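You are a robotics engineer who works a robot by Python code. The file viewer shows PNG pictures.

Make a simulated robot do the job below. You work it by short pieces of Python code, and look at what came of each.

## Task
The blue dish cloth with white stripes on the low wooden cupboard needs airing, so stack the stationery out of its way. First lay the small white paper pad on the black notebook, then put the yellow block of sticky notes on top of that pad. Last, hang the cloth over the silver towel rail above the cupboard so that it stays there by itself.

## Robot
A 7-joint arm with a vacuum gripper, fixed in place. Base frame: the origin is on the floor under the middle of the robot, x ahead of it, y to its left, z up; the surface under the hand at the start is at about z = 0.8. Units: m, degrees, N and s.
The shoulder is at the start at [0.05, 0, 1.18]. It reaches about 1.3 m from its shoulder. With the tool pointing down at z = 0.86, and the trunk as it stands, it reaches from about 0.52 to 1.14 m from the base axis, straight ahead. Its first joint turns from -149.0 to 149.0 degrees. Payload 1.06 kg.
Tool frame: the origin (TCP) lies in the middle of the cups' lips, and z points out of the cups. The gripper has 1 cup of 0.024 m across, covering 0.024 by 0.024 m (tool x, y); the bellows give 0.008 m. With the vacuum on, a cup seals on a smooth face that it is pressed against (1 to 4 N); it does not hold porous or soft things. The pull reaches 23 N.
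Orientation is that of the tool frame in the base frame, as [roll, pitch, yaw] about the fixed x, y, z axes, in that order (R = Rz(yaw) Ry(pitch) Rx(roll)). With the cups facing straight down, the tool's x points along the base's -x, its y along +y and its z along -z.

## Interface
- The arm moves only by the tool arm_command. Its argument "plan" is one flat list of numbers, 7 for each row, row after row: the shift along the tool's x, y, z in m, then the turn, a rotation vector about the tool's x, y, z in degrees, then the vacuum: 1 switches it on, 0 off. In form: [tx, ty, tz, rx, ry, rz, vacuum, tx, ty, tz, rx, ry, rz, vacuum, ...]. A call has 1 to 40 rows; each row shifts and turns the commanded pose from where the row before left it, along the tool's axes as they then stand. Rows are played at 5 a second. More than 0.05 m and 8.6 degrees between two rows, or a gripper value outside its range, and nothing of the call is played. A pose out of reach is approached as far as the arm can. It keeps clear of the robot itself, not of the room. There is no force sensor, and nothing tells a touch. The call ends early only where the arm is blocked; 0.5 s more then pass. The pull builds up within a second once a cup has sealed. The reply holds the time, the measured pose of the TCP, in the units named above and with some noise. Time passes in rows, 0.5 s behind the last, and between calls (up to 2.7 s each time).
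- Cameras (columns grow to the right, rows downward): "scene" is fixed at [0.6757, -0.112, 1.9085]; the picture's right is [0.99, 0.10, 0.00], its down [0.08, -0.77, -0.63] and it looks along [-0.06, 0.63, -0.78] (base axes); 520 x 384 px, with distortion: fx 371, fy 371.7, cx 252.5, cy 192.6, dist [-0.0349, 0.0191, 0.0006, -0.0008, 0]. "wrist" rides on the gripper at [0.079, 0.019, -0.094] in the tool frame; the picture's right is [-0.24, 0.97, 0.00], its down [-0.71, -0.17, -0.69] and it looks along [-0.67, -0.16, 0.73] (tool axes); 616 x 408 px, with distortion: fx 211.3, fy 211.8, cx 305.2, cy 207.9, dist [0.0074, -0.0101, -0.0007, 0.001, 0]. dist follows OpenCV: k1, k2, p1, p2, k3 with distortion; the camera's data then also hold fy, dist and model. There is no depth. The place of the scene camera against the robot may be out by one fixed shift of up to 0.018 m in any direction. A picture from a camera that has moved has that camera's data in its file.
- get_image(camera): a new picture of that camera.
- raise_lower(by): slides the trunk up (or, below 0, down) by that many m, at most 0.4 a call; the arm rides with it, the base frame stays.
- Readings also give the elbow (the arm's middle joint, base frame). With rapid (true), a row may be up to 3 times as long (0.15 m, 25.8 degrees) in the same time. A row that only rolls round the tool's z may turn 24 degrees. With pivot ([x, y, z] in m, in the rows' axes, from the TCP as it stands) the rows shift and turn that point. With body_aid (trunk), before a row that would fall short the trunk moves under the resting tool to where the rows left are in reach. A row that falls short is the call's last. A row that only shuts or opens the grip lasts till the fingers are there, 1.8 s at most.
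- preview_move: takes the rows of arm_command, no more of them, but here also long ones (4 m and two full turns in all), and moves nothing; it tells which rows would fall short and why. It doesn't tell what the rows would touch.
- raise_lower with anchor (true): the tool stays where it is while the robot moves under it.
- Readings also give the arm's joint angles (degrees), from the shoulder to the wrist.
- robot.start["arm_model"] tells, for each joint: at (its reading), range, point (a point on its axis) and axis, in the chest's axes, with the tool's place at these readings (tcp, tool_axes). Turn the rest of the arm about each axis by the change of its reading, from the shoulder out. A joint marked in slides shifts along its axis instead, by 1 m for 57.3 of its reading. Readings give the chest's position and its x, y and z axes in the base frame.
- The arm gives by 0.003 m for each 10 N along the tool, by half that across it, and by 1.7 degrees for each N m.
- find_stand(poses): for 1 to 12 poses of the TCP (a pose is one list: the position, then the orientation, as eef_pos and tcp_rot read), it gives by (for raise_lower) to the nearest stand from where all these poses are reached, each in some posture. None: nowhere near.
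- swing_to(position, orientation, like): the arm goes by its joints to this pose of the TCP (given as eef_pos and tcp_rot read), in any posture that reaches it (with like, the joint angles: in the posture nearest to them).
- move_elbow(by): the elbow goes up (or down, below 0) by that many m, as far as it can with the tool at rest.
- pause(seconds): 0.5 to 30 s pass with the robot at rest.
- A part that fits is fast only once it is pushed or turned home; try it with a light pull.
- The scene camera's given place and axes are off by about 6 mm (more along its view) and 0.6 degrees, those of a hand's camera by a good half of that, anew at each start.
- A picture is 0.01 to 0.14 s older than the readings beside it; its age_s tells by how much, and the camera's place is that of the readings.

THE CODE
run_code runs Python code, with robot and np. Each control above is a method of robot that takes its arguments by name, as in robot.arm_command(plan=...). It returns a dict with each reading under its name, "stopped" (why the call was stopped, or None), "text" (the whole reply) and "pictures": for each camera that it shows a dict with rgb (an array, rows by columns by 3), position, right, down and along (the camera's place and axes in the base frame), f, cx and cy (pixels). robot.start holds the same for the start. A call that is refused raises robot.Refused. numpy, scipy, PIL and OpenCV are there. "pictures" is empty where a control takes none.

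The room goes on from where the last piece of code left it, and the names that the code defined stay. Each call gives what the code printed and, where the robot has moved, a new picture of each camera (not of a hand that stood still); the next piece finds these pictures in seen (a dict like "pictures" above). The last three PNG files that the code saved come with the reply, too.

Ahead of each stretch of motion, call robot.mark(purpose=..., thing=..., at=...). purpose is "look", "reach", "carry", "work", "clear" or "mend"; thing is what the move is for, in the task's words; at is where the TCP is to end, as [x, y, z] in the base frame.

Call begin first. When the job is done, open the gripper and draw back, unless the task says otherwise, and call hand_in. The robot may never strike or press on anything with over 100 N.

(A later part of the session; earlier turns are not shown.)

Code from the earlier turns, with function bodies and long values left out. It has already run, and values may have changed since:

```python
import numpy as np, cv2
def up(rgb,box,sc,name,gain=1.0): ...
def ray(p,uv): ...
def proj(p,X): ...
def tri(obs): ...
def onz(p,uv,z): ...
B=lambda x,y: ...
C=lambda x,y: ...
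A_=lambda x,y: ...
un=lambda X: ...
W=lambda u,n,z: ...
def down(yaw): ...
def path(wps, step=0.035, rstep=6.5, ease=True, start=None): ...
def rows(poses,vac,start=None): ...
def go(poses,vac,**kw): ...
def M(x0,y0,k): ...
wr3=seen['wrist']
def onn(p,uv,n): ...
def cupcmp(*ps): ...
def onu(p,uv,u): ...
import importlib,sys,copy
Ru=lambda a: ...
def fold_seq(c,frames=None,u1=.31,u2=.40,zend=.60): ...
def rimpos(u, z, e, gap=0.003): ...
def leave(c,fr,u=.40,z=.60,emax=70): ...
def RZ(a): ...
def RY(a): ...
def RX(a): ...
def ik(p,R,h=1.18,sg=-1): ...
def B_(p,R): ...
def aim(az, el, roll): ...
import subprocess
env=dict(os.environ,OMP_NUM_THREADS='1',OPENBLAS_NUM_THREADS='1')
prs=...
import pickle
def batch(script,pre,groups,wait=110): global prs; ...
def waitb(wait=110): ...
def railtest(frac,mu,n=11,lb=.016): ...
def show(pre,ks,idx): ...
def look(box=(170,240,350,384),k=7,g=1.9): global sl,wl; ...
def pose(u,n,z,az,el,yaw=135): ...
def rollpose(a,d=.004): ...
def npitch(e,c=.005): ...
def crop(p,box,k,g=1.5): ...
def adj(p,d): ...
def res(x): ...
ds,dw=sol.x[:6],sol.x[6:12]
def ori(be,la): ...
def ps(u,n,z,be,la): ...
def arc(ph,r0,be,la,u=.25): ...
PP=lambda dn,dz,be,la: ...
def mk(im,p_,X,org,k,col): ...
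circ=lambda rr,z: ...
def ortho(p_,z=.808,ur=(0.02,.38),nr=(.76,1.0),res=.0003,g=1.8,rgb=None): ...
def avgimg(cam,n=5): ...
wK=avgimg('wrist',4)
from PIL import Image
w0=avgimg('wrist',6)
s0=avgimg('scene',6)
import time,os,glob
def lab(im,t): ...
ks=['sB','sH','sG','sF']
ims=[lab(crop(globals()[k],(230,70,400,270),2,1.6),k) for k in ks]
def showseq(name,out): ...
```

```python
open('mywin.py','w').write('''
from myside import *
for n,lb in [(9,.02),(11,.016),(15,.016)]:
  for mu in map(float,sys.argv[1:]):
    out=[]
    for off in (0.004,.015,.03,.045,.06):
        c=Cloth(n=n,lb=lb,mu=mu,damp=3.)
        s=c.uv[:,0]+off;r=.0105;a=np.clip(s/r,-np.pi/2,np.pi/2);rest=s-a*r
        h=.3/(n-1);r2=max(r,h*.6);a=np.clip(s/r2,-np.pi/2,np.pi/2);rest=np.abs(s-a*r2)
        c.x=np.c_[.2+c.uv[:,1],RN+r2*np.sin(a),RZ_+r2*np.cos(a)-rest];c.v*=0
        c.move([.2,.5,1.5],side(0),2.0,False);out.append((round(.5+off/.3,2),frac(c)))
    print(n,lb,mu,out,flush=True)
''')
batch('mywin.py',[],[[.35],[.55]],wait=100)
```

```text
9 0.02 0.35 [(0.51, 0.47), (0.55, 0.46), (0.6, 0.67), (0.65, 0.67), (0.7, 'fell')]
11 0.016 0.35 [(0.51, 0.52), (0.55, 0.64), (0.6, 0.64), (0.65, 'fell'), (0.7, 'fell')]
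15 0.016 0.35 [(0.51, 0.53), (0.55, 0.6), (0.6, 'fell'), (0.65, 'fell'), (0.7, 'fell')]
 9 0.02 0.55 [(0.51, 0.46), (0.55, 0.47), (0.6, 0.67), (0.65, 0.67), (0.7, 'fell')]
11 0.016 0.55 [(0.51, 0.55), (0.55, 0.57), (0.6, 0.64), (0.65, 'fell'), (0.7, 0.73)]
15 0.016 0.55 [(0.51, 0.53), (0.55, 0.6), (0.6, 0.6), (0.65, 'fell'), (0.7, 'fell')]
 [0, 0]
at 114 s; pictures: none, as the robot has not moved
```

```python
open('myc2.py','w').write('''
import os
os.environ['OMP_NUM_THREADS']='1'
import sys,pickle,copy,numpy as np,scipy.sparse as sp
from scipy.spatial import cKDTree
from mycloth import box,cap,cyl,nrm,Rot,Slerp,Image,ImageDraw
import mycloth
Q=Rot.from_matrix(np.array([[1,-1,0],[1,1,0],[0,0,2**.5]])/2**.5)
def down(yaw): return Rot.from_euler('xyz',[180,0,yaw],degrees=True)
Ru=lambda a:Rot.from_rotvec([np.radians(a),0,0])
Rn=lambda a:Rot.from_rotvec([0,np.radians(a),0])
RZ=lambda a:Rot.from_rotvec([0,0,np.radians(a)])
def aim(az,el,roll=135): return RZ(az)*Ru(90+el)*Q*down(roll)
def side(el,az=78): return Rn(el)*aim(az,0,135)
RN,RZ_,NF=.931,1.243,.566
def rbox(P,lo,hi,r):
    d,n=box(P,np.array(lo)+r,np.array(hi)-r);return d-r,n
ST=[(rbox,([-.33,NF,0],[.645,.985,.8],.008)),(box,([-1,.999,0],[1,1.2,2])),(cap,([-.15,RN,RZ_],[.453,RN,RZ_],.009))]
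TL=[(cyl,(-.018,0,.012)),(cyl,(-.055,-.018,.009)),(cyl,(-.095,-.052,.02)),(box,([-.042,-.012,-.092],[-.015,.012,-.058])),(cyl,(-.16,-.095,.034)),(cap,([0,0,-.193],[0,0,-.194],.042)),(cap,([.085,.02,-.10],[.086,.02,-.101],.016)),(cap,([.03,.007,-.125],[.085,.02,-.105],.007))]
mycloth.ST[:]=[ST[2]];mycloth.TL[:]=TL;mycloth.NF=NF
def aabb(f,a):
    if f is rbox: return np.array(a[0]),np.array(a[1])
    return mycloth.aabb(f,a)
SB=[aabb(*x) for x in ST];TB=[aabb(*x) for x in TL]
dot=lambda a,b:np.einsum('ij,ij->i',a,b)
class C2:
    draw=mycloth.Cloth.draw
    def __init__(s,n=25,lb=.018,mu=.35,mut=.6,muc=1.0,mus=.5,shear=.3,seed=0,damp=2.,selfc=True,c=(.32,.75)):
        s.n=n;s.mu=mu;s.mut=mut;s.muc=muc;s.mus=mus;s.damp=damp;s.rad=.003;s.selfc=selfc;s.dt=4e-4
        g=np.linspace(-.15,.15,n);h=s.h=g[1]-g[0];I,J=np.meshgrid(range(n),range(n),indexing='ij');s.ij=np.c_[I.ravel(),J.ravel()]
        s.uv=g[s.ij];s.x=np.c_[s.uv+c,np.full(n*n,.803)]+np.random.default_rng(seed).normal(0,2e-5,(n*n,3));s.v=s.x*0
        id=np.arange(n*n).reshape(n,n);E=[];k=[]
        for a,b,w in [(id[:-1],id[1:],1),(id[:,:-1],id[:,1:],1),(id[:-1,:-1],id[1:,1:],shear),(id[1:,:-1],id[:-1,1:],shear)]:
            E.append(np.c_[a.ravel(),b.ravel()]);k.append(np.full(a.size,w*1.0e6))
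        E=np.vstack(E);s.k=np.concatenate(k);m=len(E)
        s.D=sp.csr_matrix((np.r_[-np.ones(m),np.ones(m)],(np.r_[0:m,0:m],np.r_[E[:,0],E[:,1]])),(m,n*n));s.DT=s.D.T.tocsr();s.L=nrm(s.D@s.uv)
        d2=sp.diags([1,-2,1],[0,1,2],(n-2,n),dtype=float);d1=sp.diags([-1,1],[0,1],(n-1,n),dtype=float);e=sp.eye(n)
        A,B,Cc=sp.kron(d2,e),sp.kron(e,d2),sp.kron(d1,d1);s.K=((A.T@A+B.T@B+2*Cc.T@Cc)*9.81*lb**3/h**4).tocsr()
        s.T=np.vstack([np.c_[id[:-1,:-1].ravel(),id[1:,:-1].ravel(),id[1:,1:].ravel()],np.c_[id[:-1,:-1].ravel(),id[1:,1:].ravel(),id[:-1,1:].ravel()]])
        s.p=None;s.pin=None;s.it=0;s.l0=None
    def grab(s,r=.011):
        xl=(s.x-s.p)@s.R;s.pin=np.nonzero((np.hypot(xl[:,0],xl[:,1])<r)&(xl[:,2]>-.04)&(xl[:,2]<.04))[0];s.pl=xl[s.pin].copy();s.pl[:,2]=np.clip(s.pl[:,2],.0031,.0035)
    def broad(s):
        x=s.x;xl=(x-s.p)@s.R;s.act=[];mg=.012
        for i,((f,a),bb) in enumerate(list(zip(ST,SB))+list(zip(TL,TB))):
            y=x if i<len(ST) else xl;ok=np.nonzero(((y>bb[0]-mg)&(y<bb[1]+mg)).all(1))[0]
            if len(ok):
                ok=ok[f(y[ok],*a)[0]<mg]
                if len(ok): s.act.append((i-len(ST),f,a,ok))
        if s.selfc:
            P=cKDTree(x).query_pairs(s.h*1.3,output_type='ndarray');s.P=P[np.abs(s.ij[P[:,0]]-s.ij[P[:,1]]).max(1)>1]
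    def step(s,p,R):
        dt=s.dt;x=s.x
        if s.it%12==0: s.broad()
        s.it+=1
        d=s.D@x;l=nrm(d);l0=l if s.l0 is None else s.l0;s.l0=l
        f=s.k*(l-s.L+.25*(l-l0))/l
        a=-(s.DT@(d*f[:,None]))-s.K@(x+.002*s.v);a[:,2]-=9.81
        v=(s.v+dt*a)*(1-s.damp*dt)
        if s.selfc and len(s.P):
            i,j=s.P.T;d=x[i]-x[j];l=nrm(d);pen=s.h*.85-l;h=pen>0
            if h.any():
                i,j,n_=i[h],j[h],d[h]/l[h,None];w=v[i]-v[j];vn=dot(w,n_);jn=np.maximum(1.5e5*pen[h]*dt-.08*vn,0);vt=w-vn[:,None]*n_;lt=nrm(vt)
                J=n_*jn[:,None]-vt*np.minimum(.15,s.mus*jn/lt)[:,None]
                for q in range(3): v[:,q]+=np.bincount(i,J[:,q],len(x))-np.bincount(j,J[:,q],len(x))
        for ti,f,a,ok in s.act:
            y=x[ok]
            if ti>=0:
                yl=(y-s.p)@s.R;dd,n_=f(yl,*a);n_=n_@s.R.T;vb=(yl@R.T+p-y)/dt;mu=s.muc if ti==0 else s.mut
            else: dd,n_=f(y,*a);vb=0;mu=s.mu
            gap=dd-s.rad;w=v[ok]-vb;vn=dot(w,n_);jn=np.maximum(np.where(gap>0,-gap/dt,np.minimum(-gap*.1/dt,.1))-vn,0);vt=w-vn[:,None]*n_
            v[ok]+=n_*jn[:,None]-vt*np.minimum(1,mu*jn/nrm(vt))[:,None]
        if s.pin is not None: v[s.pin]=np.clip((s.pl@R.T+p-x[s.pin])/dt,-.6,.6)
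        s.v=v;s.x=x+dt*v;s.p,s.R=p,R
    def move(s,p,R,T):
        p=np.array(p,float)
        if s.p is None: s.p,s.R=p,R.as_matrix()
        n=max(int(T/s.dt),1);t=np.arange(1,n+1)/n;t=t*t*(3-2*t) if T>.45 else t
        Rs=Slerp([0,1],Rot.concatenate([Rot.from_matrix(s.R),R]))(t).as_matrix();p0=s.p
        for i in range(n): s.step(p0+(p-p0)*t[i],Rs[i])
def frac(c): return round(float((c.x[:,1]>RN).mean()),2) if c.x[:,2].mean()>1.1 else ('tool' if np.linalg.norm(c.x.mean(0)-c.p)<.15 else 'fell')
''')
open('mywin.py','w').write('''
from myc2 import *
import time
for lb in (.012,.02):
  for mu in map(float,sys.argv[1:]):
    out=[];t0=time.time()
    for off in (.02,.035,.05,.065):
        c=C2(lb=lb,mu=mu,damp=6.)
        s=c.uv[:,0]+off;r2=.013;a=np.clip(s/r2,-np.pi/2,np.pi/2);rest=np.abs(s-a*r2)
        c.x=np.c_[.2+c.uv[:,1],RN+r2*np.sin(a),RZ_+r2*np.cos(a)-rest];c.v*=0
        c.move([.2,.5,1.5],side(0),1.5);out.append((round(.5+off/.3,2),frac(c)))
    print(lb,mu,out,round(time.time()-t0),flush=True)
''')
batch('mywin.py',[],[[.3],[.5]],wait=100)
```

```text
0.012 0.3 [(0.57, 0.56), (0.62, 0.6), (0.67, 0.68), (0.72, 0.72)] 6
0.02 0.3 [(0.57, 0.56), (0.62, 0.6), (0.67, 0.68), (0.72, 'fell')] 8
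 0.012 0.5 [(0.57, 0.56), (0.62, 0.6), (0.67, 0.68), (0.72, 0.72)] 6
0.02 0.5 [(0.57, 0.56), (0.62, 0.6), (0.67, 0.68), (0.72, 0.72)] 5
 [0, 0]
at 114 s; pictures: none, as the robot has not moved
```

```python
open('mypick.py','w').write('''
from myc2 import *
def doubled(c,rg):
    sk=np.radians(rg.uniform(-12,12));b=rg.uniform(.10,.135);u,v=c.uv.T
    s=v*np.cos(sk)+u*np.sin(sk)+.15;t=u*np.cos(sk)-v*np.sin(sk)
    S=np.arange(-.05,.36,.0005);r=.0075;th=np.clip((S-b)/r,0,np.pi);s0=b+np.pi*r+rg.uniform(.025,.04);Lr=.07
    th=th-np.where((S>s0)&(S<s0+Lr),rg.uniform(.8,1.5)*np.sin(2*np.pi*(S-s0)/Lr),0)
    y=np.cumsum(np.cos(th))*.0005;z=np.cumsum(np.sin(th))*.0005
    c.x=np.c_[.32+t,.62+np.interp(s,S,y)-y.max()+.13,.8032+np.interp(s,S,z)]
def npitch(e): return NF-.0035-.012*np.sin(np.radians(e))
def pick(c,fr,p,zend,emax=40):
    snap=lambda:fr.append(c.draw(S=200,span=.5))
    R0=aim(0,-90);c.move([p[0],p[1],.86],R0,.02);c.move([p[0],p[1],.86],R0,.4);c.move([p[0],p[1],.812 if c.dbl else .807],R0,.5);c.grab();snap()
    if c.dbl: c.pl[:,2]=((c.x[c.pin]-c.p)@c.R)[:,2];hh=.012
    else: hh=.0065
    u1=p[0];c.move([u1,NF+.008,.8+hh],R0,.8)
    for a in range(10,91,10):
        R=aim(0,a-90);c.move(np.array([u1,NF+.008,.792])-R.apply([0,0,.008+hh]),R,.2)
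    snap();u2=u1+.05;n2=NF-hh
    c.move([u2,n2,zend],R,1.6);c.move([u2,n2,zend],R,.4);snap()
    for e in range(10,emax+1,10):
        e_=np.radians(e);c.move([u2,n2-.012*np.sin(e_),zend-.012+.012*np.cos(e_)+.02*np.sin(e_)],aim(0,e),.2)
        if e==20: c.pin=None
    c.pin=None
    c.move([u2,.52,zend+.05],aim(3,emax+8),.8);c.move([.36,.52,1.0],aim(15,emax+10),1.2);snap()
    c.move([.25,.75,1.45],side(emax,55),1.8);c.move([.15,.90,1.52],side(emax-5,75),1.2);snap()
if __name__=='__main__':
  for k in map(int,sys.argv[1:]):
    rg=np.random.default_rng(k);par=dict(lb=float(rg.choice([.013,.017,.021])),mut=float(rg.choice([.4,.7])),shear=float(rg.choice([.05,.3])),seed=k)
    c=C2(**par,c=(.32,.62));c.dbl=k<100;fr=[]
    if c.dbl:
        doubled(c,rg);p=[.32+rg.uniform(-.012,.012),c.x[np.abs(c.x[:,0]-.32)<.01,1].min()+rg.uniform(.03,.05)];zend=.72
    else: p=[.32+rg.uniform(-.005,.005),.65];zend=.717
    pick(c,fr,p,zend,40 if c.dbl else 50)
    d=np.linalg.norm(c.x-c.p,axis=1)
    pickle.dump((par,c,fr),open(f'pk{k}.pkl','wb'));print(k,par,round(d.min(),3),((c.x.mean(0)-c.p)).round(3),round(c.x[:,2].min()-c.p[2],3),flush=True)
''')
batch('mypick.py',[],[[0,1,2,3,4,100,101],[5,6,7,8,9,102,103]],wait=110)
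```

```text
0 {'lb': 0.021, 'mut': 0.7, 'shear': 0.3, 'seed': 0} 0.006 [ 0.01  -0.006 -0.05 ] -0.16
1 {'lb': 0.017, 'mut': 0.7, 'shear': 0.3, 'seed': 1} 0.008 [ 0.013 -0.006 -0.053] -0.157
2 {'lb': 0.021, 'mut': 0.4, 'shear': 0.05, 'seed': 2} 0.007 [ 0.015 -0.002 -0.054] -0.145
3 {'lb': 0.021, 'mut': 0.4, 'shear': 0.05, 'seed': 3} 0.006 [ 0.013 -0.001 -0.053] -0.154
 5 {'lb': 0.021, 'mut': 0.7, 'shear': 0.05, 'seed': 5} 0.01 [ 0.036 -0.013 -0.067] -0.189
6 {'lb': 0.017, 'mut': 0.7, 'shear': 0.3, 'seed': 6} 0.006 [ 0.014 -0.    -0.052] -0.15
7 {'lb': 0.021, 'mut': 0.7, 'shear': 0.3, 'seed': 7} 0.007 [ 0.014 -0.001 -0.052] -0.156
 [None, None]
at 114 s; pictures: none, as the robot has not moved
```

```python
waitb(100)
def showseq(name,out):
    with open(name,'rb') as f:
        class U_(pickle.Unpickler):
            def find_class(s,m,n):
                if n=='C2':
                    import myc2;return myc2.C2
                return super().find_class(m,n)
        par,c,fr=U_(f).load()
    Image.fromarray(np.hstack(fr)).save(out)
showseq('pk0.pkl','d.png');showseq('pk5.pkl','e.png');showseq('pk6.pkl','f.png')
```

```text
0 {'lb': 0.021, 'mut': 0.7, 'shear': 0.3, 'seed': 0} 0.006 [ 0.01  -0.006 -0.05 ] -0.16
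1 {'lb': 0.017, 'mut': 0.7, 'shear': 0.3, 'seed': 1} 0.008 [ 0.013 -0.006 -0.053] -0.157
2 {'lb': 0.021, 'mut': 0.4, 'shear': 0.05, 'seed': 2} 0.007 [ 0.015 -0.002 -0.054] -0.145
3 {'lb': 0.021, 'mut': 0.4, 'shear': 0.05, 'seed': 3} 0.006 [ 0.013 -0.001 -0.053] -0.154
4 {'lb': 0.021, 'mut': 0.7, 'shear': 0.3, 'seed': 4} 0.004 [ 0.015 -0.009 -0.059] -0.173
100 {'lb': 0.021, 'mut': 0.7, 'shear': 0.05, 'seed': 100} 0.005 [-0.004  0.001 -0.122] -0.274
101 {'lb': 0.013, 'mut': 0.7, 'shear': 0.3, 'seed': 101} 0.006 [-0.003  0.005 -0.1  ] -0.236
 5 {'lb': 0.021, 'mut': 0.7, 'shear': 0.05, 'seed': 5} 0.01 [ 0.036 -0.013 -0.067] -0.189
6 {'lb': 0.017, 'mut': 0.7, 'shear': 0.3, 'seed': 6} 0.006 [ 0.014 -0.    -0.052] -0.15
7 {'lb': 0.021, 'mut': 0.7, 'shear': 0.3, 'seed': 7} 0.007 [ 0.014 -0.001 -0.052] -0.156
8 {'lb': 0.021, 'mut': 0.4, 'shear': 0.05, 'seed': 8} 0.008 [ 0.012  0.001 -0.056] -0.154
9 {'lb': 0.017, 'mut': 0.7, 'shear': 0.3, 'seed': 9} 0.005 [ 0.006 -0.002 -0.054] -0.154
102 {'lb': 0.017, 'mut': 0.4, 'shear': 0.3, 'seed': 102} 0.007 [-0.004  0.003 -0.1  ] -0.235
103 {'lb': 0.017, 'mut': 0.4, 'shear': 0.05, 'seed': 103} 0.007 [-0.004  0.003 -0.106] -0.251
 [0, 0]
at 114 s; pictures: d.png, e.png, f.png
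```

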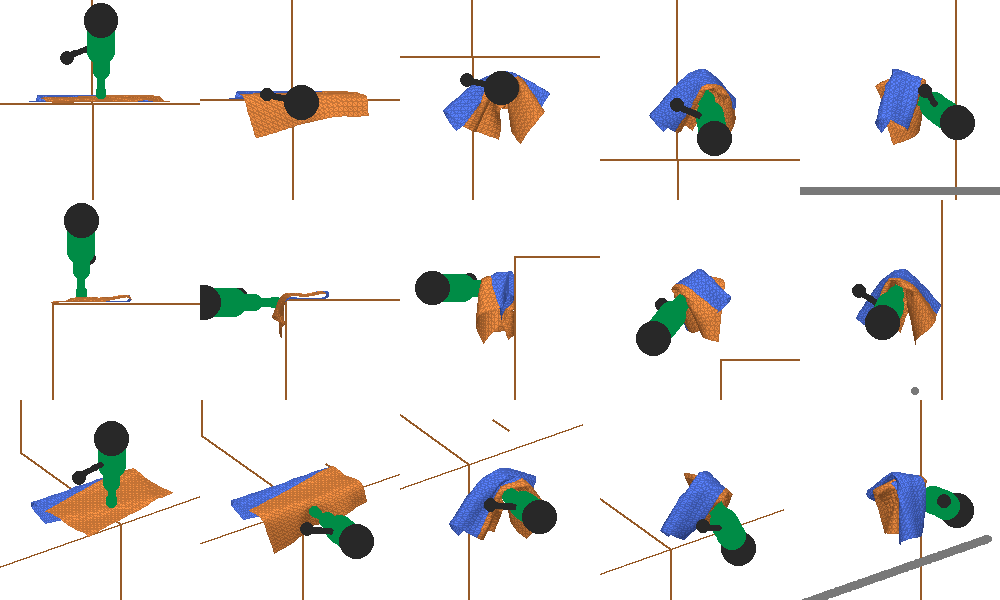

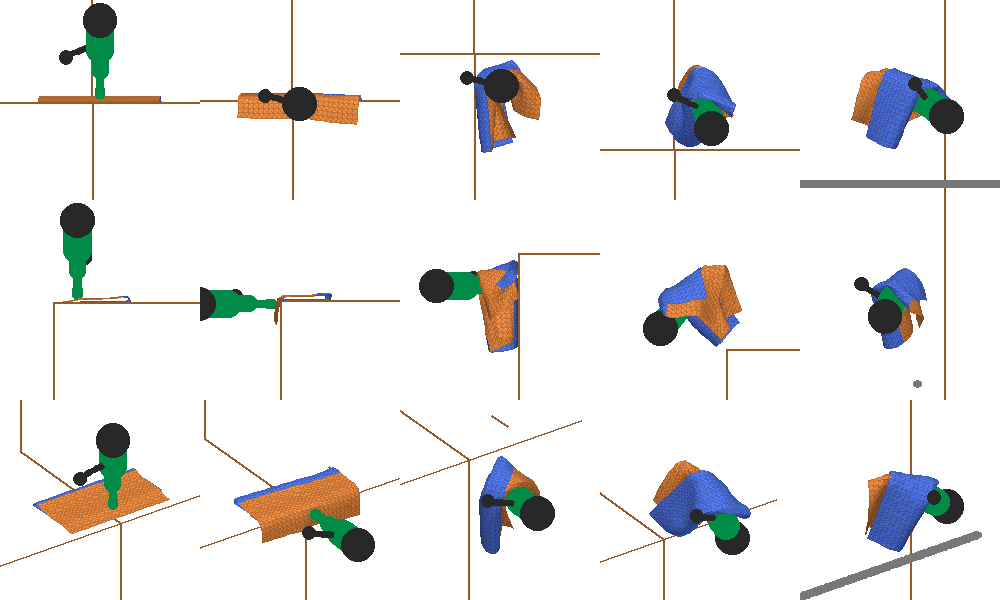

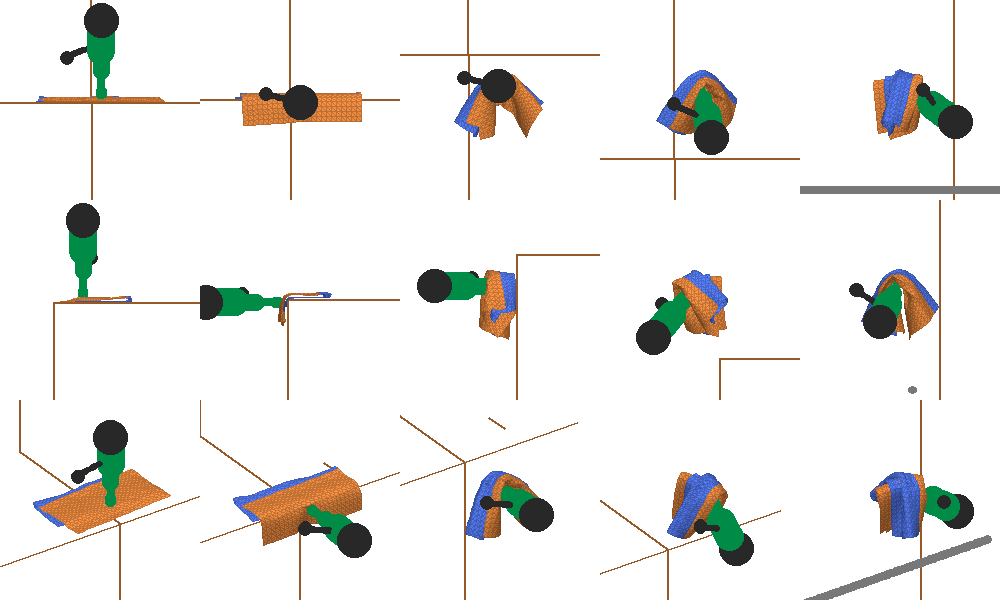

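```python
open('myside2.py','w').write('''
from myc2 import *
def P(u,dn,dz): return [u,RN+dn,RZ_+dz]
def run(c,L,fs,fr,dn):
    for u,d,dz,el,T in L:
        c.move(P(u,d+dn,dz),side(el),T);fs.append(frac(c));fr.append(c.draw(S=180,span=.45,c=(.21,.92,1.27)))
IN=[(.16,0,.19,28,1.0),(.17,0,.11,10,.9),(.18,0,.05,-7,.7)]
EX={1:[(.185,0,.03,-25,.6),(.20,0,.025,-75,1.2),(.23,0,.12,-80,.8),(.23,-.03,.17,-80,.6)],
    2:[(.185,0,.027,-15,.5),(.24,0,.027,-35,1.0),(.31,0,.035,-45,.9),(.31,-.03,.12,-50,.6)],
    3:[(.185,0,.027,-30,.7),(.195,0,.022,-55,.8),(.26,0,.07,-60,1.0),(.29,-.03,.14,-60,.6)]}
if __name__=='__main__':
  dn=float(sys.argv[1]);vs=list(map(int,sys.argv[2].split(',')))
  for k in map(int,sys.argv[3:]):
    par,c,_=pickle.load(open(f'pk{k}.pkl','rb'));c.mu=.25;fs=[];fr=[]
    if k>=100: run(c,[(.12,0,.29,38,.6)],[],[],dn)
    run(c,IN,fs,fr,dn);out=[]
    for v in vs:
        d=copy.deepcopy(c);f2=[];fr2=list(fr);run(d,EX[v],f2,fr2,dn);out.append((v,f2));pickle.dump((par,d,fr2),open(f'sd{v}_{k}.pkl','wb'))
    print(k,fs,out,flush=True)
''')
batch('myside2.py',[0.004,'1,2,3'],[[0,1,2,3,4,100,101],[5,6,7,8,9,102,103]],wait=115)
```

```text
0 [0.52, 0.49, 0.49] [(1, [0.48, 0.44, 0.47, 0.3]), (2, [0.49, 0.46, 0.48, 0.36]), (3, [0.48, 0.52, 0.45, 0.47])]
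1 [0.48, 0.48, 0.47] [(1, [0.47, 0.48, 0.47, 0.21]), (2, [0.47, 0.47, 0.46, 0.23]), (3, [0.47, 0.48, 0.45, 0.24])]
2 [0.46, 0.52, 0.55] [(1, [0.57, 0.58, 0.54, 0.34]), (2, [0.55, 0.55, 0.48, 0.25]), (3, [0.57, 0.56, 0.52, 0.31])]
 5 [0.39, 0.33, 0.33] [(1, [0.34, 0.38, 0.47, 0.37]), (2, [0.33, 0.38, 0.36, 0.3]), (3, [0.34, 0.37, 0.43, 0.32])]
6 [0.52, 0.56, 0.58] [(1, [0.6, 0.56, 0.53, 0.52]), (2, [0.6, 0.59, 0.57, 0.28]), (3, [0.59, 0.58, 0.43, 0.43])]
7 [0.55, 0.5, 0.47] [(1, [0.45, 0.43, 0.62, 'fell']), (2, [0.46, 0.43, 0.44, 0.46]), (3, [0.45, 0.45, 0.53, 0.49])]
 [None, None]
at 114 s; pictures: none, as the robot has not moved
```

```python
waitb(110)
```

```text
0 [0.52, 0.49, 0.49] [(1, [0.48, 0.44, 0.47, 0.3]), (2, [0.49, 0.46, 0.48, 0.36]), (3, [0.48, 0.52, 0.45, 0.47])]
1 [0.48, 0.48, 0.47] [(1, [0.47, 0.48, 0.47, 0.21]), (2, [0.47, 0.47, 0.46, 0.23]), (3, [0.47, 0.48, 0.45, 0.24])]
2 [0.46, 0.52, 0.55] [(1, [0.57, 0.58, 0.54, 0.34]), (2, [0.55, 0.55, 0.48, 0.25]), (3, [0.57, 0.56, 0.52, 0.31])]
3 [0.53, 0.49, 0.48] [(1, [0.48, 0.5, 0.49, 0.24]), (2, [0.48, 0.49, 0.51, 0.32]), (3, [0.48, 0.52, 0.48, 0.3])]
4 [0.38, 0.37, 0.36] [(1, [0.34, 0.34, 0.36, 0.19]), (2, [0.36, 0.35, 0.35, 0.13]), (3, [0.36, 0.36, 0.36, 0.16])]
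 5 [0.39, 0.33, 0.33] [(1, [0.34, 0.38, 0.47, 0.37]), (2, [0.33, 0.38, 0.36, 0.3]), (3, [0.34, 0.37, 0.43, 0.32])]
6 [0.52, 0.56, 0.58] [(1, [0.6, 0.56, 0.53, 0.52]), (2, [0.6, 0.59, 0.57, 0.28]), (3, [0.59, 0.58, 0.43, 0.43])]
7 [0.55, 0.5, 0.47] [(1, [0.45, 0.43, 0.62, 'fell']), (2, [0.46, 0.43, 0.44, 0.46]), (3, [0.45, 0.45, 0.53, 0.49])]
8 [0.54, 0.55, 0.56] [(1, [0.57, 0.57, 0.53, 0.52]), (2, [0.57, 0.55, 0.52, 0.36]), (3, [0.57, 0.57, 0.56, 0.34])]
9 [0.49, 0.49, 0.49] [(1, [0.48, 0.48, 0.55, 0.59]), (2, [0.48, 0.48, 0.48, 0.21]), (3, [0.48, 0.48, 0.48, 0.22])]
 [None, None]
at 114 s; pictures: none, as the robot has not moved
```

```python
waitb(100)
showseq('sd1_1.pkl','d.png');showseq('sd1_7.pkl','e.png');showseq('sd2_100.pkl','f.png')
```

```text
0 [0.52, 0.49, 0.49] [(1, [0.48, 0.44, 0.47, 0.3]), (2, [0.49, 0.46, 0.48, 0.36]), (3, [0.48, 0.52, 0.45, 0.47])]
1 [0.48, 0.48, 0.47] [(1, [0.47, 0.48, 0.47, 0.21]), (2, [0.47, 0.47, 0.46, 0.23]), (3, [0.47, 0.48, 0.45, 0.24])]
2 [0.46, 0.52, 0.55] [(1, [0.57, 0.58, 0.54, 0.34]), (2, [0.55, 0.55, 0.48, 0.25]), (3, [0.57, 0.56, 0.52, 0.31])]
3 [0.53, 0.49, 0.48] [(1, [0.48, 0.5, 0.49, 0.24]), (2, [0.48, 0.49, 0.51, 0.32]), (3, [0.48, 0.52, 0.48, 0.3])]
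4 [0.38, 0.37, 0.36] [(1, [0.34, 0.34, 0.36, 0.19]), (2, [0.36, 0.35, 0.35, 0.13]), (3, [0.36, 0.36, 0.36, 0.16])]
100 [0.51, 0.5, 0.47] [(1, [0.52, 0.53, 0.52, 0.32]), (2, [0.53, 0.49, 0.52, 0.41]), (3, [0.52, 0.53, 0.52, 0.36])]
101 [0.53, 0.44, 0.42] [(1, [0.4, 0.4, 0.39, 0.3]), (2, [0.4, 0.36, 0.38, 0.26]), (3, [0.4, 0.41, 0.37, 0.24])]
 5 [0.39, 0.33, 0.33] [(1, [0.34, 0.38, 0.47, 0.37]), (2, [0.33, 0.38, 0.36, 0.3]), (3, [0.34, 0.37, 0.43, 0.32])]
6 [0.52, 0.56, 0.58] [(1, [0.6, 0.56, 0.53, 0.52]), (2, [0.6, 0.59, 0.57, 0.28]), (3, [0.59, 0.58, 0.43, 0.43])]
7 [0.55, 0.5, 0.47] [(1, [0.45, 0.43, 0.62, 'fell']), (2, [0.46, 0.43, 0.44, 0.46]), (3, [0.45, 0.45, 0.53, 0.49])]
8 [0.54, 0.55, 0.56] [(1, [0.57, 0.57, 0.53, 0.52]), (2, [0.57, 0.55, 0.52, 0.36]), (3, [0.57, 0.57, 0.56, 0.34])]
9 [0.49, 0.49, 0.49] [(1, [0.48, 0.48, 0.55, 0.59]), (2, [0.48, 0.48, 0.48, 0.21]), (3, [0.48, 0.48, 0.48, 0.22])]
102 [0.5, 0.36, 0.38] [(1, [0.41, 0.36, 'fell', 'fell']), (2, [0.43, 0.38, 0.36, 0.17]), (3, [0.41, 0.39, 0.31, 0.25])]
103 [0.51, 0.47, 0.47] [(1, [0.46, 0.46, 0.49, 0.25]), (2, [0.46, 0.43, 0.48, 0.31]), (3, [0.46, 0.46, 0.49, 0.27])]
 [0, 0]
at 114 s; pictures: d.png, e.png, f.png
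```

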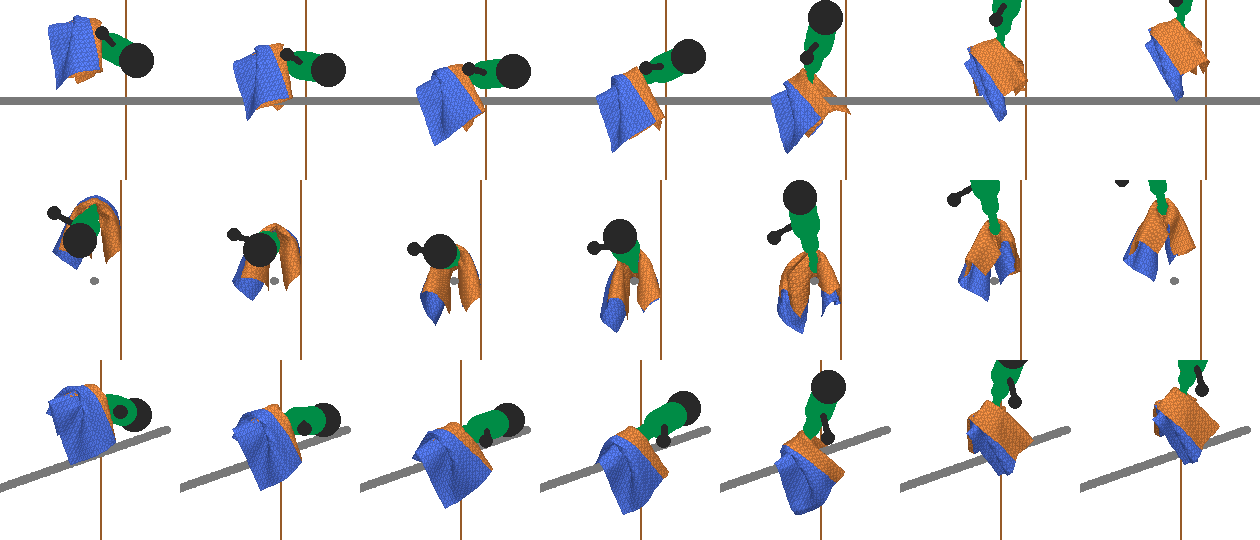

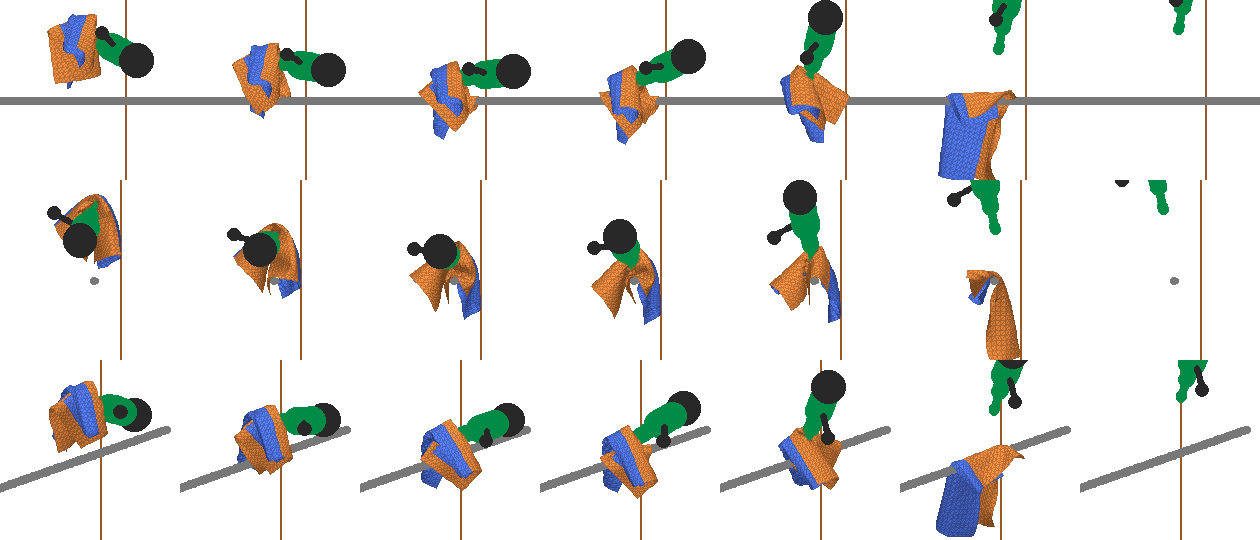

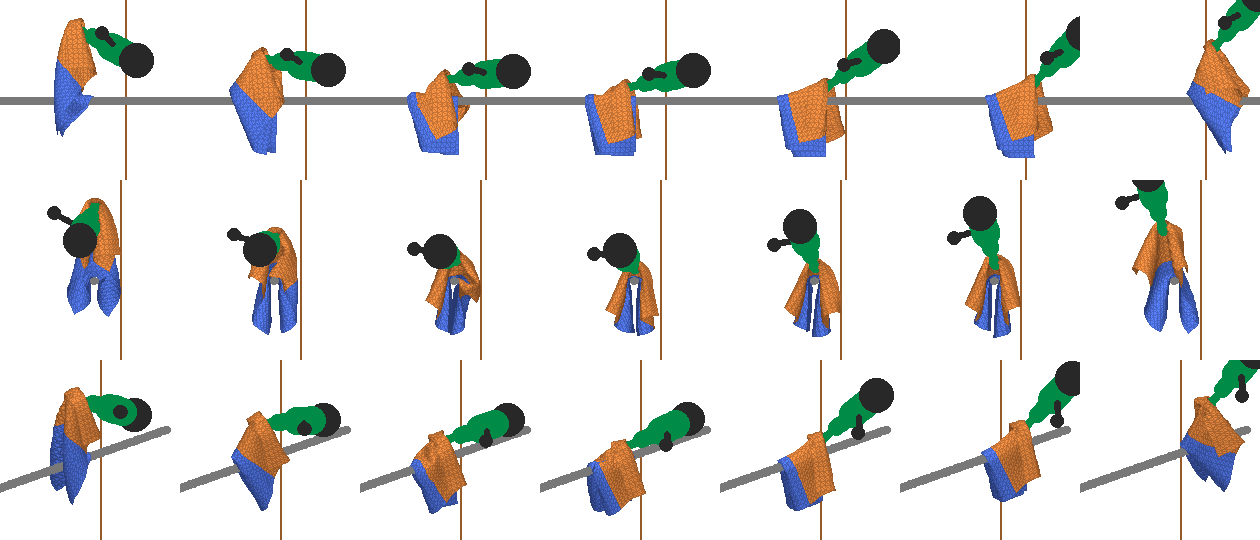

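```python
s=open('myc2.py').read()
s=s.replace("TL=[(cyl,(-.018,0,.012)),(cyl,(-.055,-.018,.009)),(cyl,(-.095,-.052,.02)),(box,([-.042,-.012,-.092],[-.015,.012,-.058])),(cyl,(-.16,-.095,.034)),",
 "def rcyl(P,z0,z1,r,e):\n    d,n=cyl(P,z0+e,z1-e,r-e);return d-e,n\nTL=[(rcyl,(-.022,0,.012,.009)),(rcyl,(-.07,-.004,.0115,.008)),(rcyl,(-.11,-.052,.02,.008)),(rbox,([-.042,-.012,-.092],[-.005,.012,-.058],.008)),(rcyl,(-.16,-.095,.034,.008)),")
s=s.replace("mycloth.TL[:]=TL;","mycloth.TL[:]=[(cyl,a[:3]) if f is rcyl else (f,a) for f,a in TL];")
s=s.replace("    if f is rbox: return","    if f is rcyl: return mycloth.aabb(cyl,a[:3])\n    if f is rbox: return")
open('myc2.py','w').write(s)
s=open('myside2.py').read()
s=s.replace("c.mu=.25;","c.mu=.25;c.it=0;").replace("def run(","def frac(c):\n    f=round(float((c.x[:,1]>RN).mean()),2)\n    return 'fell' if c.x[:,2].mean()<1.1 else (f if np.linalg.norm(c.x-c.p,axis=1).min()>.03 else -f)\ndef run(")
open('myside2.py','w').write(s)
batch('myside2.py',[0.004,'1,2,3'],[[0,1,2,3,4,100,101],[5,6,7,8,9,102,103]],wait=115)
```

```text
0 [-0.54, -0.57, -0.6] [(1, [-0.6, -0.6, 0.73, 'fell']), (2, [-0.61, -0.6, -0.68, 'fell']), (3, [-0.6, -0.59, 'fell', 'fell'])]
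1 [-0.49, -0.48, -0.48] [(1, [-0.47, -0.48, 0.49, 0.49]), (2, [-0.47, -0.47, -0.48, 0.37]), (3, [-0.47, -0.49, 0.51, 0.51])]
2 [-0.45, -0.46, -0.44] [(1, [-0.44, -0.42, 0.41, 0.39]), (2, [-0.43, -0.43, -0.39, 0.22]), (3, [-0.43, -0.47, 0.4, 'fell'])]
 5 [-0.42, -0.33, -0.33] [(1, [-0.34, 'fell', 'fell', 'fell']), (2, [-0.33, -0.26, 'fell', 'fell']), (3, [-0.33, 'fell', 'fell', 'fell'])]
6 [-0.49, -0.55, -0.57] [(1, [-0.63, -0.68, 'fell', 'fell']), (2, [-0.59, -0.61, 'fell', 'fell']), (3, [-0.65, -0.68, 'fell', 'fell'])]
7 [-0.52, -0.46, -0.42] [(1, [-0.39, -0.38, 'fell', 'fell']), (2, [-0.39, -0.35, -0.35, 0.32]), (3, [-0.4, -0.38, 'fell', 'fell'])]
 [None, None]
at 114 s; pictures: none, as the robot has not moved
```

```python
t0=time.time()
while time.time()-t0<115 and any(p_.poll() is None for p_ in prs): time.sleep(1)
```

```text
at 114 s; pictures: none, as the robot has not moved
```

```python
waitb(110)
```

```text
0 [-0.54, -0.57, -0.6] [(1, [-0.6, -0.6, 0.73, 'fell']), (2, [-0.61, -0.6, -0.68, 'fell']), (3, [-0.6, -0.59, 'fell', 'fell'])]
1 [-0.49, -0.48, -0.48] [(1, [-0.47, -0.48, 0.49, 0.49]), (2, [-0.47, -0.47, -0.48, 0.37]), (3, [-0.47, -0.49, 0.51, 0.51])]
2 [-0.45, -0.46, -0.44] [(1, [-0.44, -0.42, 0.41, 0.39]), (2, [-0.43, -0.43, -0.39, 0.22]), (3, [-0.43, -0.47, 0.4, 'fell'])]
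3 [-0.53, -0.51, -0.5] [(1, [-0.49, -0.45, 0.46, 0.48]), (2, [-0.49, -0.51, -0.51, -0.24]), (3, [-0.48, -0.48, 0.47, 0.47])]
4 [-0.38, -0.38, -0.37] [(1, [-0.34, 'fell', 'fell', 'fell']), (2, [-0.36, -0.33, 'fell', 'fell']), (3, [-0.34, -0.29, 'fell', 'fell'])]
100 [-0.45, -0.49, -0.48] [(1, [-0.51, -0.51, 0.49, 0.48]), (2, [-0.5, -0.51, 0.49, 0.49]), (3, [-0.51, -0.51, 0.5, 0.5])]
101 [-0.5, -0.4, -0.42] [(1, [-0.4, -0.36, 'fell', 'fell']), (2, [-0.41, -0.38, 0.19, 'fell']), (3, [-0.4, -0.4, 'fell', 'fell'])]
 5 [-0.42, -0.33, -0.33] [(1, [-0.34, 'fell', 'fell', 'fell']), (2, [-0.33, -0.26, 'fell', 'fell']), (3, [-0.33, 'fell', 'fell', 'fell'])]
6 [-0.49, -0.55, -0.57] [(1, [-0.63, -0.68, 'fell', 'fell']), (2, [-0.59, -0.61, 'fell', 'fell']), (3, [-0.65, -0.68, 'fell', 'fell'])]
7 [-0.52, -0.46, -0.42] [(1, [-0.39, -0.38, 'fell', 'fell']), (2, [-0.39, -0.35, -0.35, 0.32]), (3, [-0.4, -0.38, 'fell', 'fell'])]
8 [-0.54, -0.56, -0.57] [(1, [-0.59, -0.68, 'fell', 'fell']), (2, [-0.58, -0.67, -0.72, 'fell']), (3, [-0.6, -0.62, 'fell', 'fell'])]
9 [-0.5, -0.49, -0.49] [(1, [-0.48, -0.47, 0.48, 0.48]), (2, [-0.48, -0.48, -0.48, -0.23]), (3, [-0.48, -0.48, -0.48, 0.48])]
102 [-0.5, -0.41, -0.36] [(1, [-0.38, -0.38, 'fell', 'fell']), (2, [-0.39, -0.37, -0.23, 'fell']), (3, [-0.38, -0.38, 'fell', 'fell'])]
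103 [-0.51, -0.47, -0.47] [(1, [-0.48, -0.4, 0.38, 0.39]), (2, [-0.48, -0.44, -0.44, 0.41]), (3, [-0.47, -0.42, 0.41, 0.41])]
 [0, 0]
at 114 s; pictures: none, as the robot has not moved
```

```python
showseq('sd1_0.pkl','d.png');showseq('sd1_8.pkl','e.png');showseq('sd2_102.pkl','f.png')
```

```text
at 114 s; pictures: d.png, e.png, f.png
```

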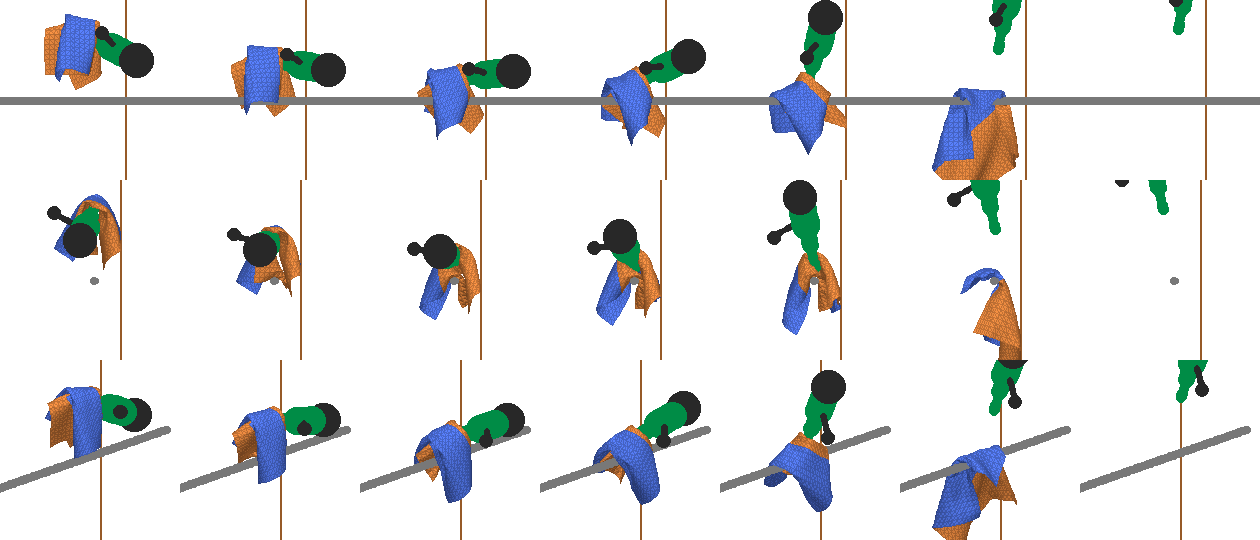

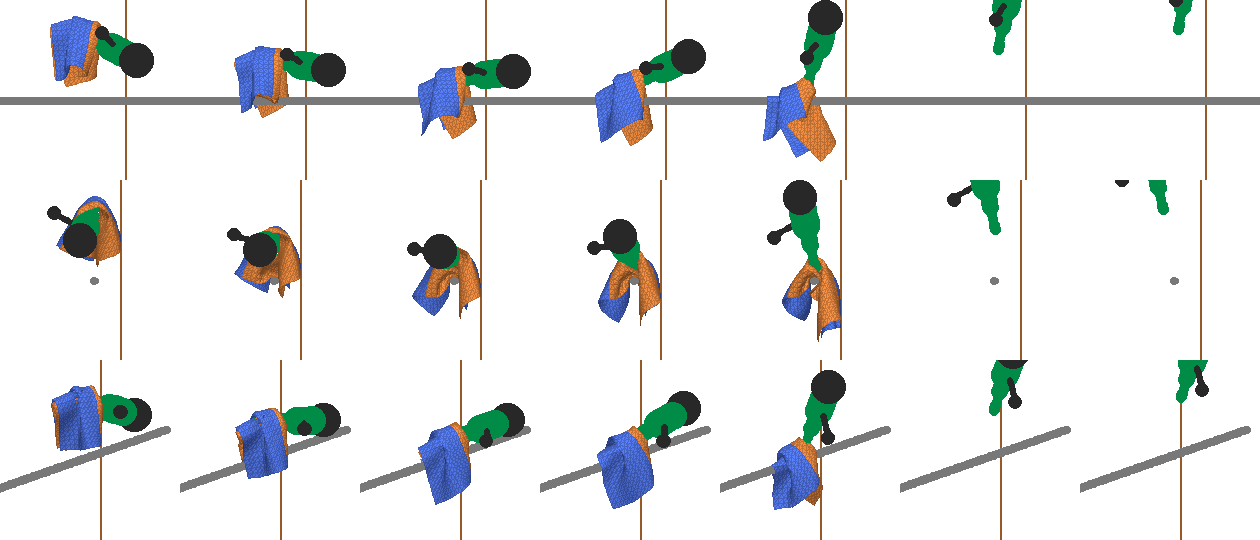

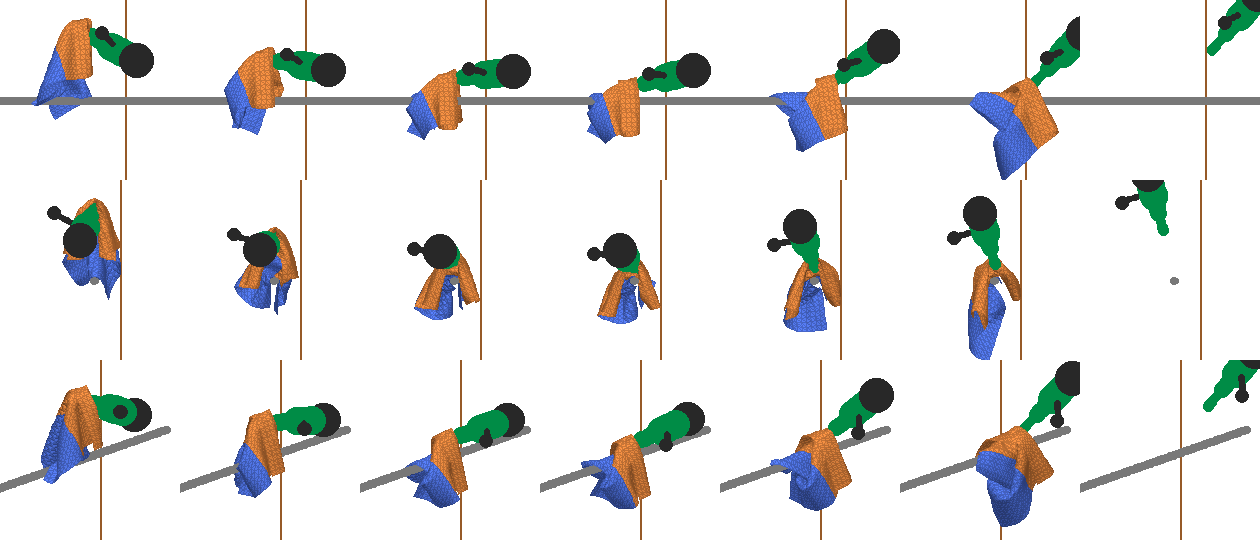

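```python
open('myside3.py','w').write('''
from myside2 import *
INS={1:[(.16,0,.19,28,.8),(.17,0,.105,10,1.0),(.172,-.05,.085,3,.7),(.175,.028,.07,-3,.9),(.18,0,.045,-9,.6)],
     2:[(.16,0,.19,28,.8),(.17,0,.10,10,1.0),(.178,0,.06,-4,.6),(.18,-.06,.06,-4,.7),(.18,.03,.06,-4,.9),(.18,0,.04,-10,.6)]}
EX=[(.185,0,.03,-25,.6),(.20,0,.025,-75,1.2),(.23,0,.12,-80,.8),(.23,-.03,.17,-80,.6)]
if __name__=='__main__':
  dn=float(sys.argv[1]);vs=list(map(int,sys.argv[2].split(',')))
  for k in map(int,sys.argv[3:]):
    par,c,_=pickle.load(open(f'pk{k}.pkl','rb'));c.mu=.25;c.it=0;out=[]
    if k>=100: run(c,[(.12,0,.29,38,.6)],[],[],dn)
    for v in vs:
        d=copy.deepcopy(c);f2=[];fr2=[];run(d,INS[v]+EX,f2,fr2,dn);out.append((v,f2[1:]));pickle.dump((par,d,fr2),open(f'se{v}_{k}.pkl','wb'))
    print(k,out,flush=True)
''')
def wait(t=115):
    t0=time.time()
    while time.time()-t0<t and any(p_.poll() is None for p_ in prs): time.sleep(1)
def start(script,pre,groups):
    global prs
    prs=[subprocess.Popen([sys.executable,script]+[str(x) for x in pre]+[str(k) for k in ks],stdout=open(f'log{i}.txt','w'),stderr=subprocess.STDOUT,env=env) for i,ks in enumerate(groups)]
    wait(110)
start('myside3.py',[0.006,'1,2'],[[0,1,2,3,4,100,101],[5,6,7,8,9,102,103]])
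```

```text
at 114 s; pictures: none, as the robot has not moved
```

```python
wait()
```

```text
at 114 s; pictures: none, as the robot has not moved
```

```python
waitb(110)
```

```text
0 [(1, [-0.58, -0.25, -0.64, -0.49, -0.47, -0.51, 0.5, 0.5]), (2, [-0.58, -0.59, -0.23, -0.62, -0.47, -0.48, -0.48, 0.53, 0.53])]
1 [(1, [-0.48, -0.21, -0.62, -0.47, -0.48, -0.49, 0.48, 0.5]), (2, [-0.48, -0.48, -0.21, -0.63, -0.47, -0.47, -0.48, 0.5, 0.5])]
2 [(1, [-0.44, -0.19, -0.58, -0.42, -0.35, 'fell', 'fell', 'fell']), (2, [-0.44, -0.45, -0.19, -0.58, -0.47, -0.46, -0.49, 0.47, 0.47])]
3 [(1, [-0.52, -0.25, -0.66, -0.51, -0.5, -0.46, 0.46, 0.47]), (2, [-0.52, -0.51, -0.26, -0.66, -0.49, -0.49, -0.47, 0.5, 0.48])]
4 [(1, [-0.37, -0.11, -0.52, -0.37, -0.37, -0.34, 'fell', 'fell']), (2, [-0.38, -0.37, -0.11, -0.52, -0.36, -0.37, -0.33, 'fell', 'fell'])]
100 [(1, [-0.52, -0.4, -0.58, -0.53, -0.53, -0.5, 0.51, 0.51]), (2, [-0.52, -0.52, -0.4, -0.58, -0.52, -0.52, -0.52, 0.49, 0.49])]
101 [(1, [-0.44, -0.28, -0.54, -0.47, -0.47, -0.48, 0.47, 0.43]), (2, [-0.45, -0.47, -0.29, -0.54, -0.46, -0.47, -0.47, 0.44, 0.42])]
 5 [(1, [-0.35, -0.04, -0.5, -0.34, -0.34, 'fell', 'fell', 'fell']), (2, [-0.35, -0.34, -0.04, -0.5, -0.33, -0.31, 'fell', 'fell', 'fell'])]
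6 [(1, [-0.56, -0.25, -0.65, -0.54, -0.54, -0.56, 0.91, 'fell']), (2, [-0.56, -0.58, -0.24, -0.65, -0.51, -0.51, -0.52, 0.54, 0.54])]
7 [(1, [-0.47, -0.22, -0.62, -0.43, -0.4, -0.4, 'fell', 'fell']), (2, [-0.47, -0.45, -0.22, -0.6, -0.42, -0.4, -0.39, 'fell', 'fell'])]
8 [(1, [-0.57, -0.25, -0.64, -0.5, -0.49, -0.52, 0.53, 0.53]), (2, [-0.56, -0.58, -0.25, -0.63, -0.5, -0.49, -0.53, 0.51, 0.48])]
9 [(1, [-0.49, -0.23, -0.64, -0.49, -0.48, -0.5, 0.48, 0.48]), (2, [-0.49, -0.49, -0.24, -0.64, -0.49, -0.49, -0.51, 0.51, 0.52])]
102 [(1, [-0.41, -0.29, -0.48, -0.43, -0.39, -0.37, 'fell', 'fell']), (2, [-0.43, -0.43, -0.28, -0.46, -0.45, -0.41, -0.32, 'fell', 'fell'])]
103 [(1, [-0.48, -0.33, -0.56, -0.51, -0.5, -0.5, 0.48, 0.48]), (2, [-0.48, -0.48, -0.35, -0.57, -0.49, -0.49, -0.49, 0.49, 0.49])]
 [0, 0]
at 114 s; pictures: none, as the robot has not moved
```

```python
robot.mark(purpose="mend",thing="blue dish cloth",at=[float(x) for x in W(.226,.80,.80)])
p=path([(W(.112,.742,.835),down(212)),(W(.17,.77,.868),down(198)),(W(.226,.80,.862),down(185))],step=.025)
print(robot.preview_move(plan=rows(p,0))['text'][:300])
go(p,0)
w1_=avgimg('wrist',4); s1_=avgimg('scene',4)
Image.fromarray((np.clip(w1_['rgb']/255*1.5,0,1)**.8*255).astype(np.uint8)).resize((1232,816),Image.LANCZOS).save('b.png')
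Image.fromarray(ortho(w1_,z=.812,ur=(0.05,.40),nr=(.68,.98),res=.0004)).save('c.png')
```

```text
every row is in reach
t 115.9 stopped None pos [0.7243, 0.4059, 0.8603] err [-0.0012  0.     -0.0017] rot err 0.24 q [-31.0, 80.9, 9.0, 9.3, -0.1, -81.1, 26.2]
at 116 s; pictures: scene, wrist, b.png, c.png
```

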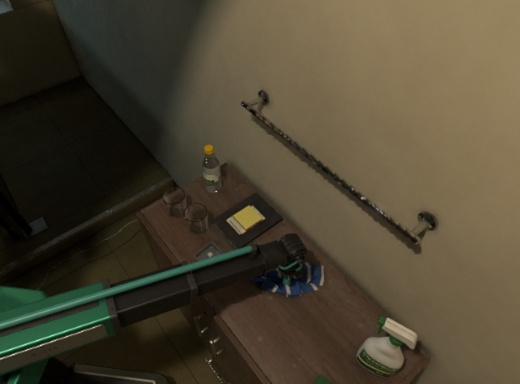

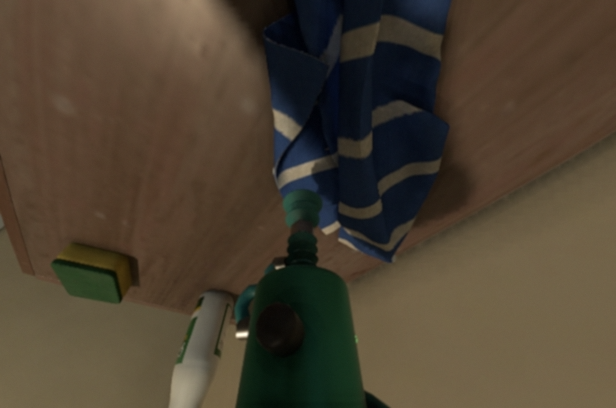

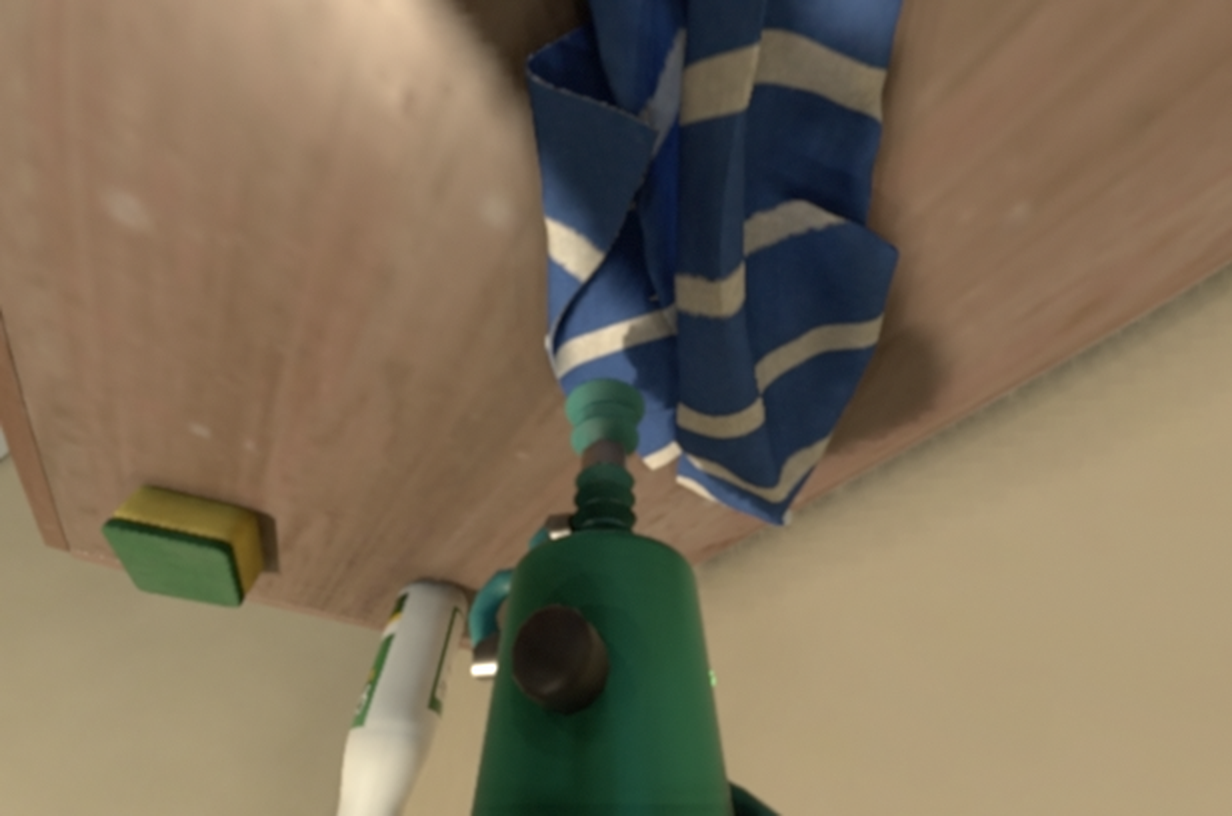

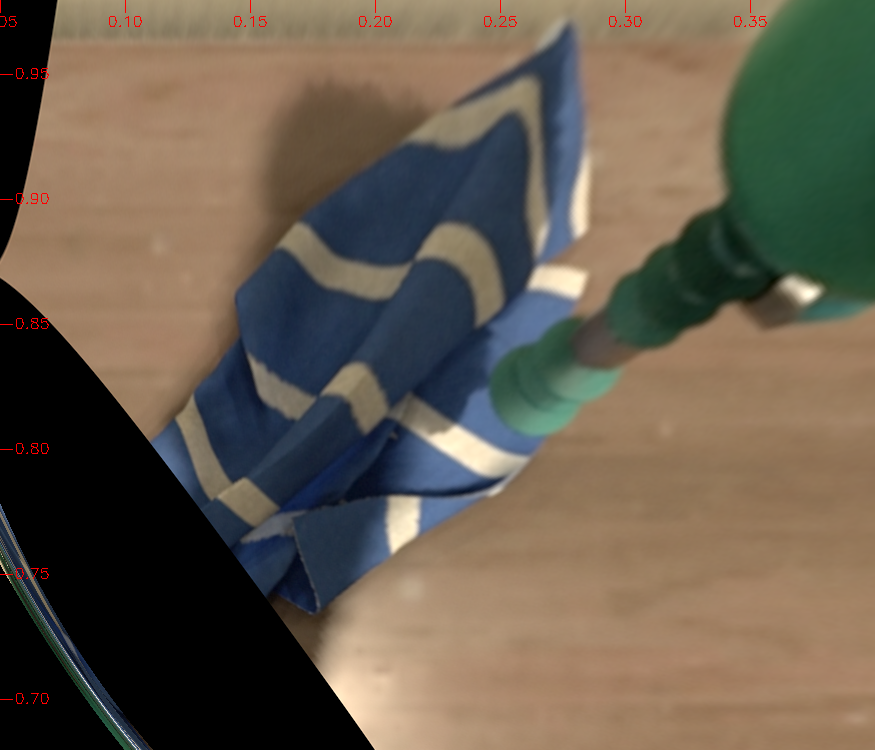

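```python
p=path([(W(.225,.801,.825),down(185)),(W(.225,.801,.802),down(185))],step=.014)
go(p,0)
look(box=(200,220,380,330),k=6)
cupcmp(wr3,w1_,wl,w0)
```

```text
t 117.6 stopped None pos [0.7238, 0.4096, 0.802] err [-0.0017  0.0023  0.    ] rot err 0.24 q [-31.3, 76.8, 9.3, 9.6, -0.1, -76.9, 26.4]
at 118 s; pictures: scene, wrist, b.png, cup.png
```

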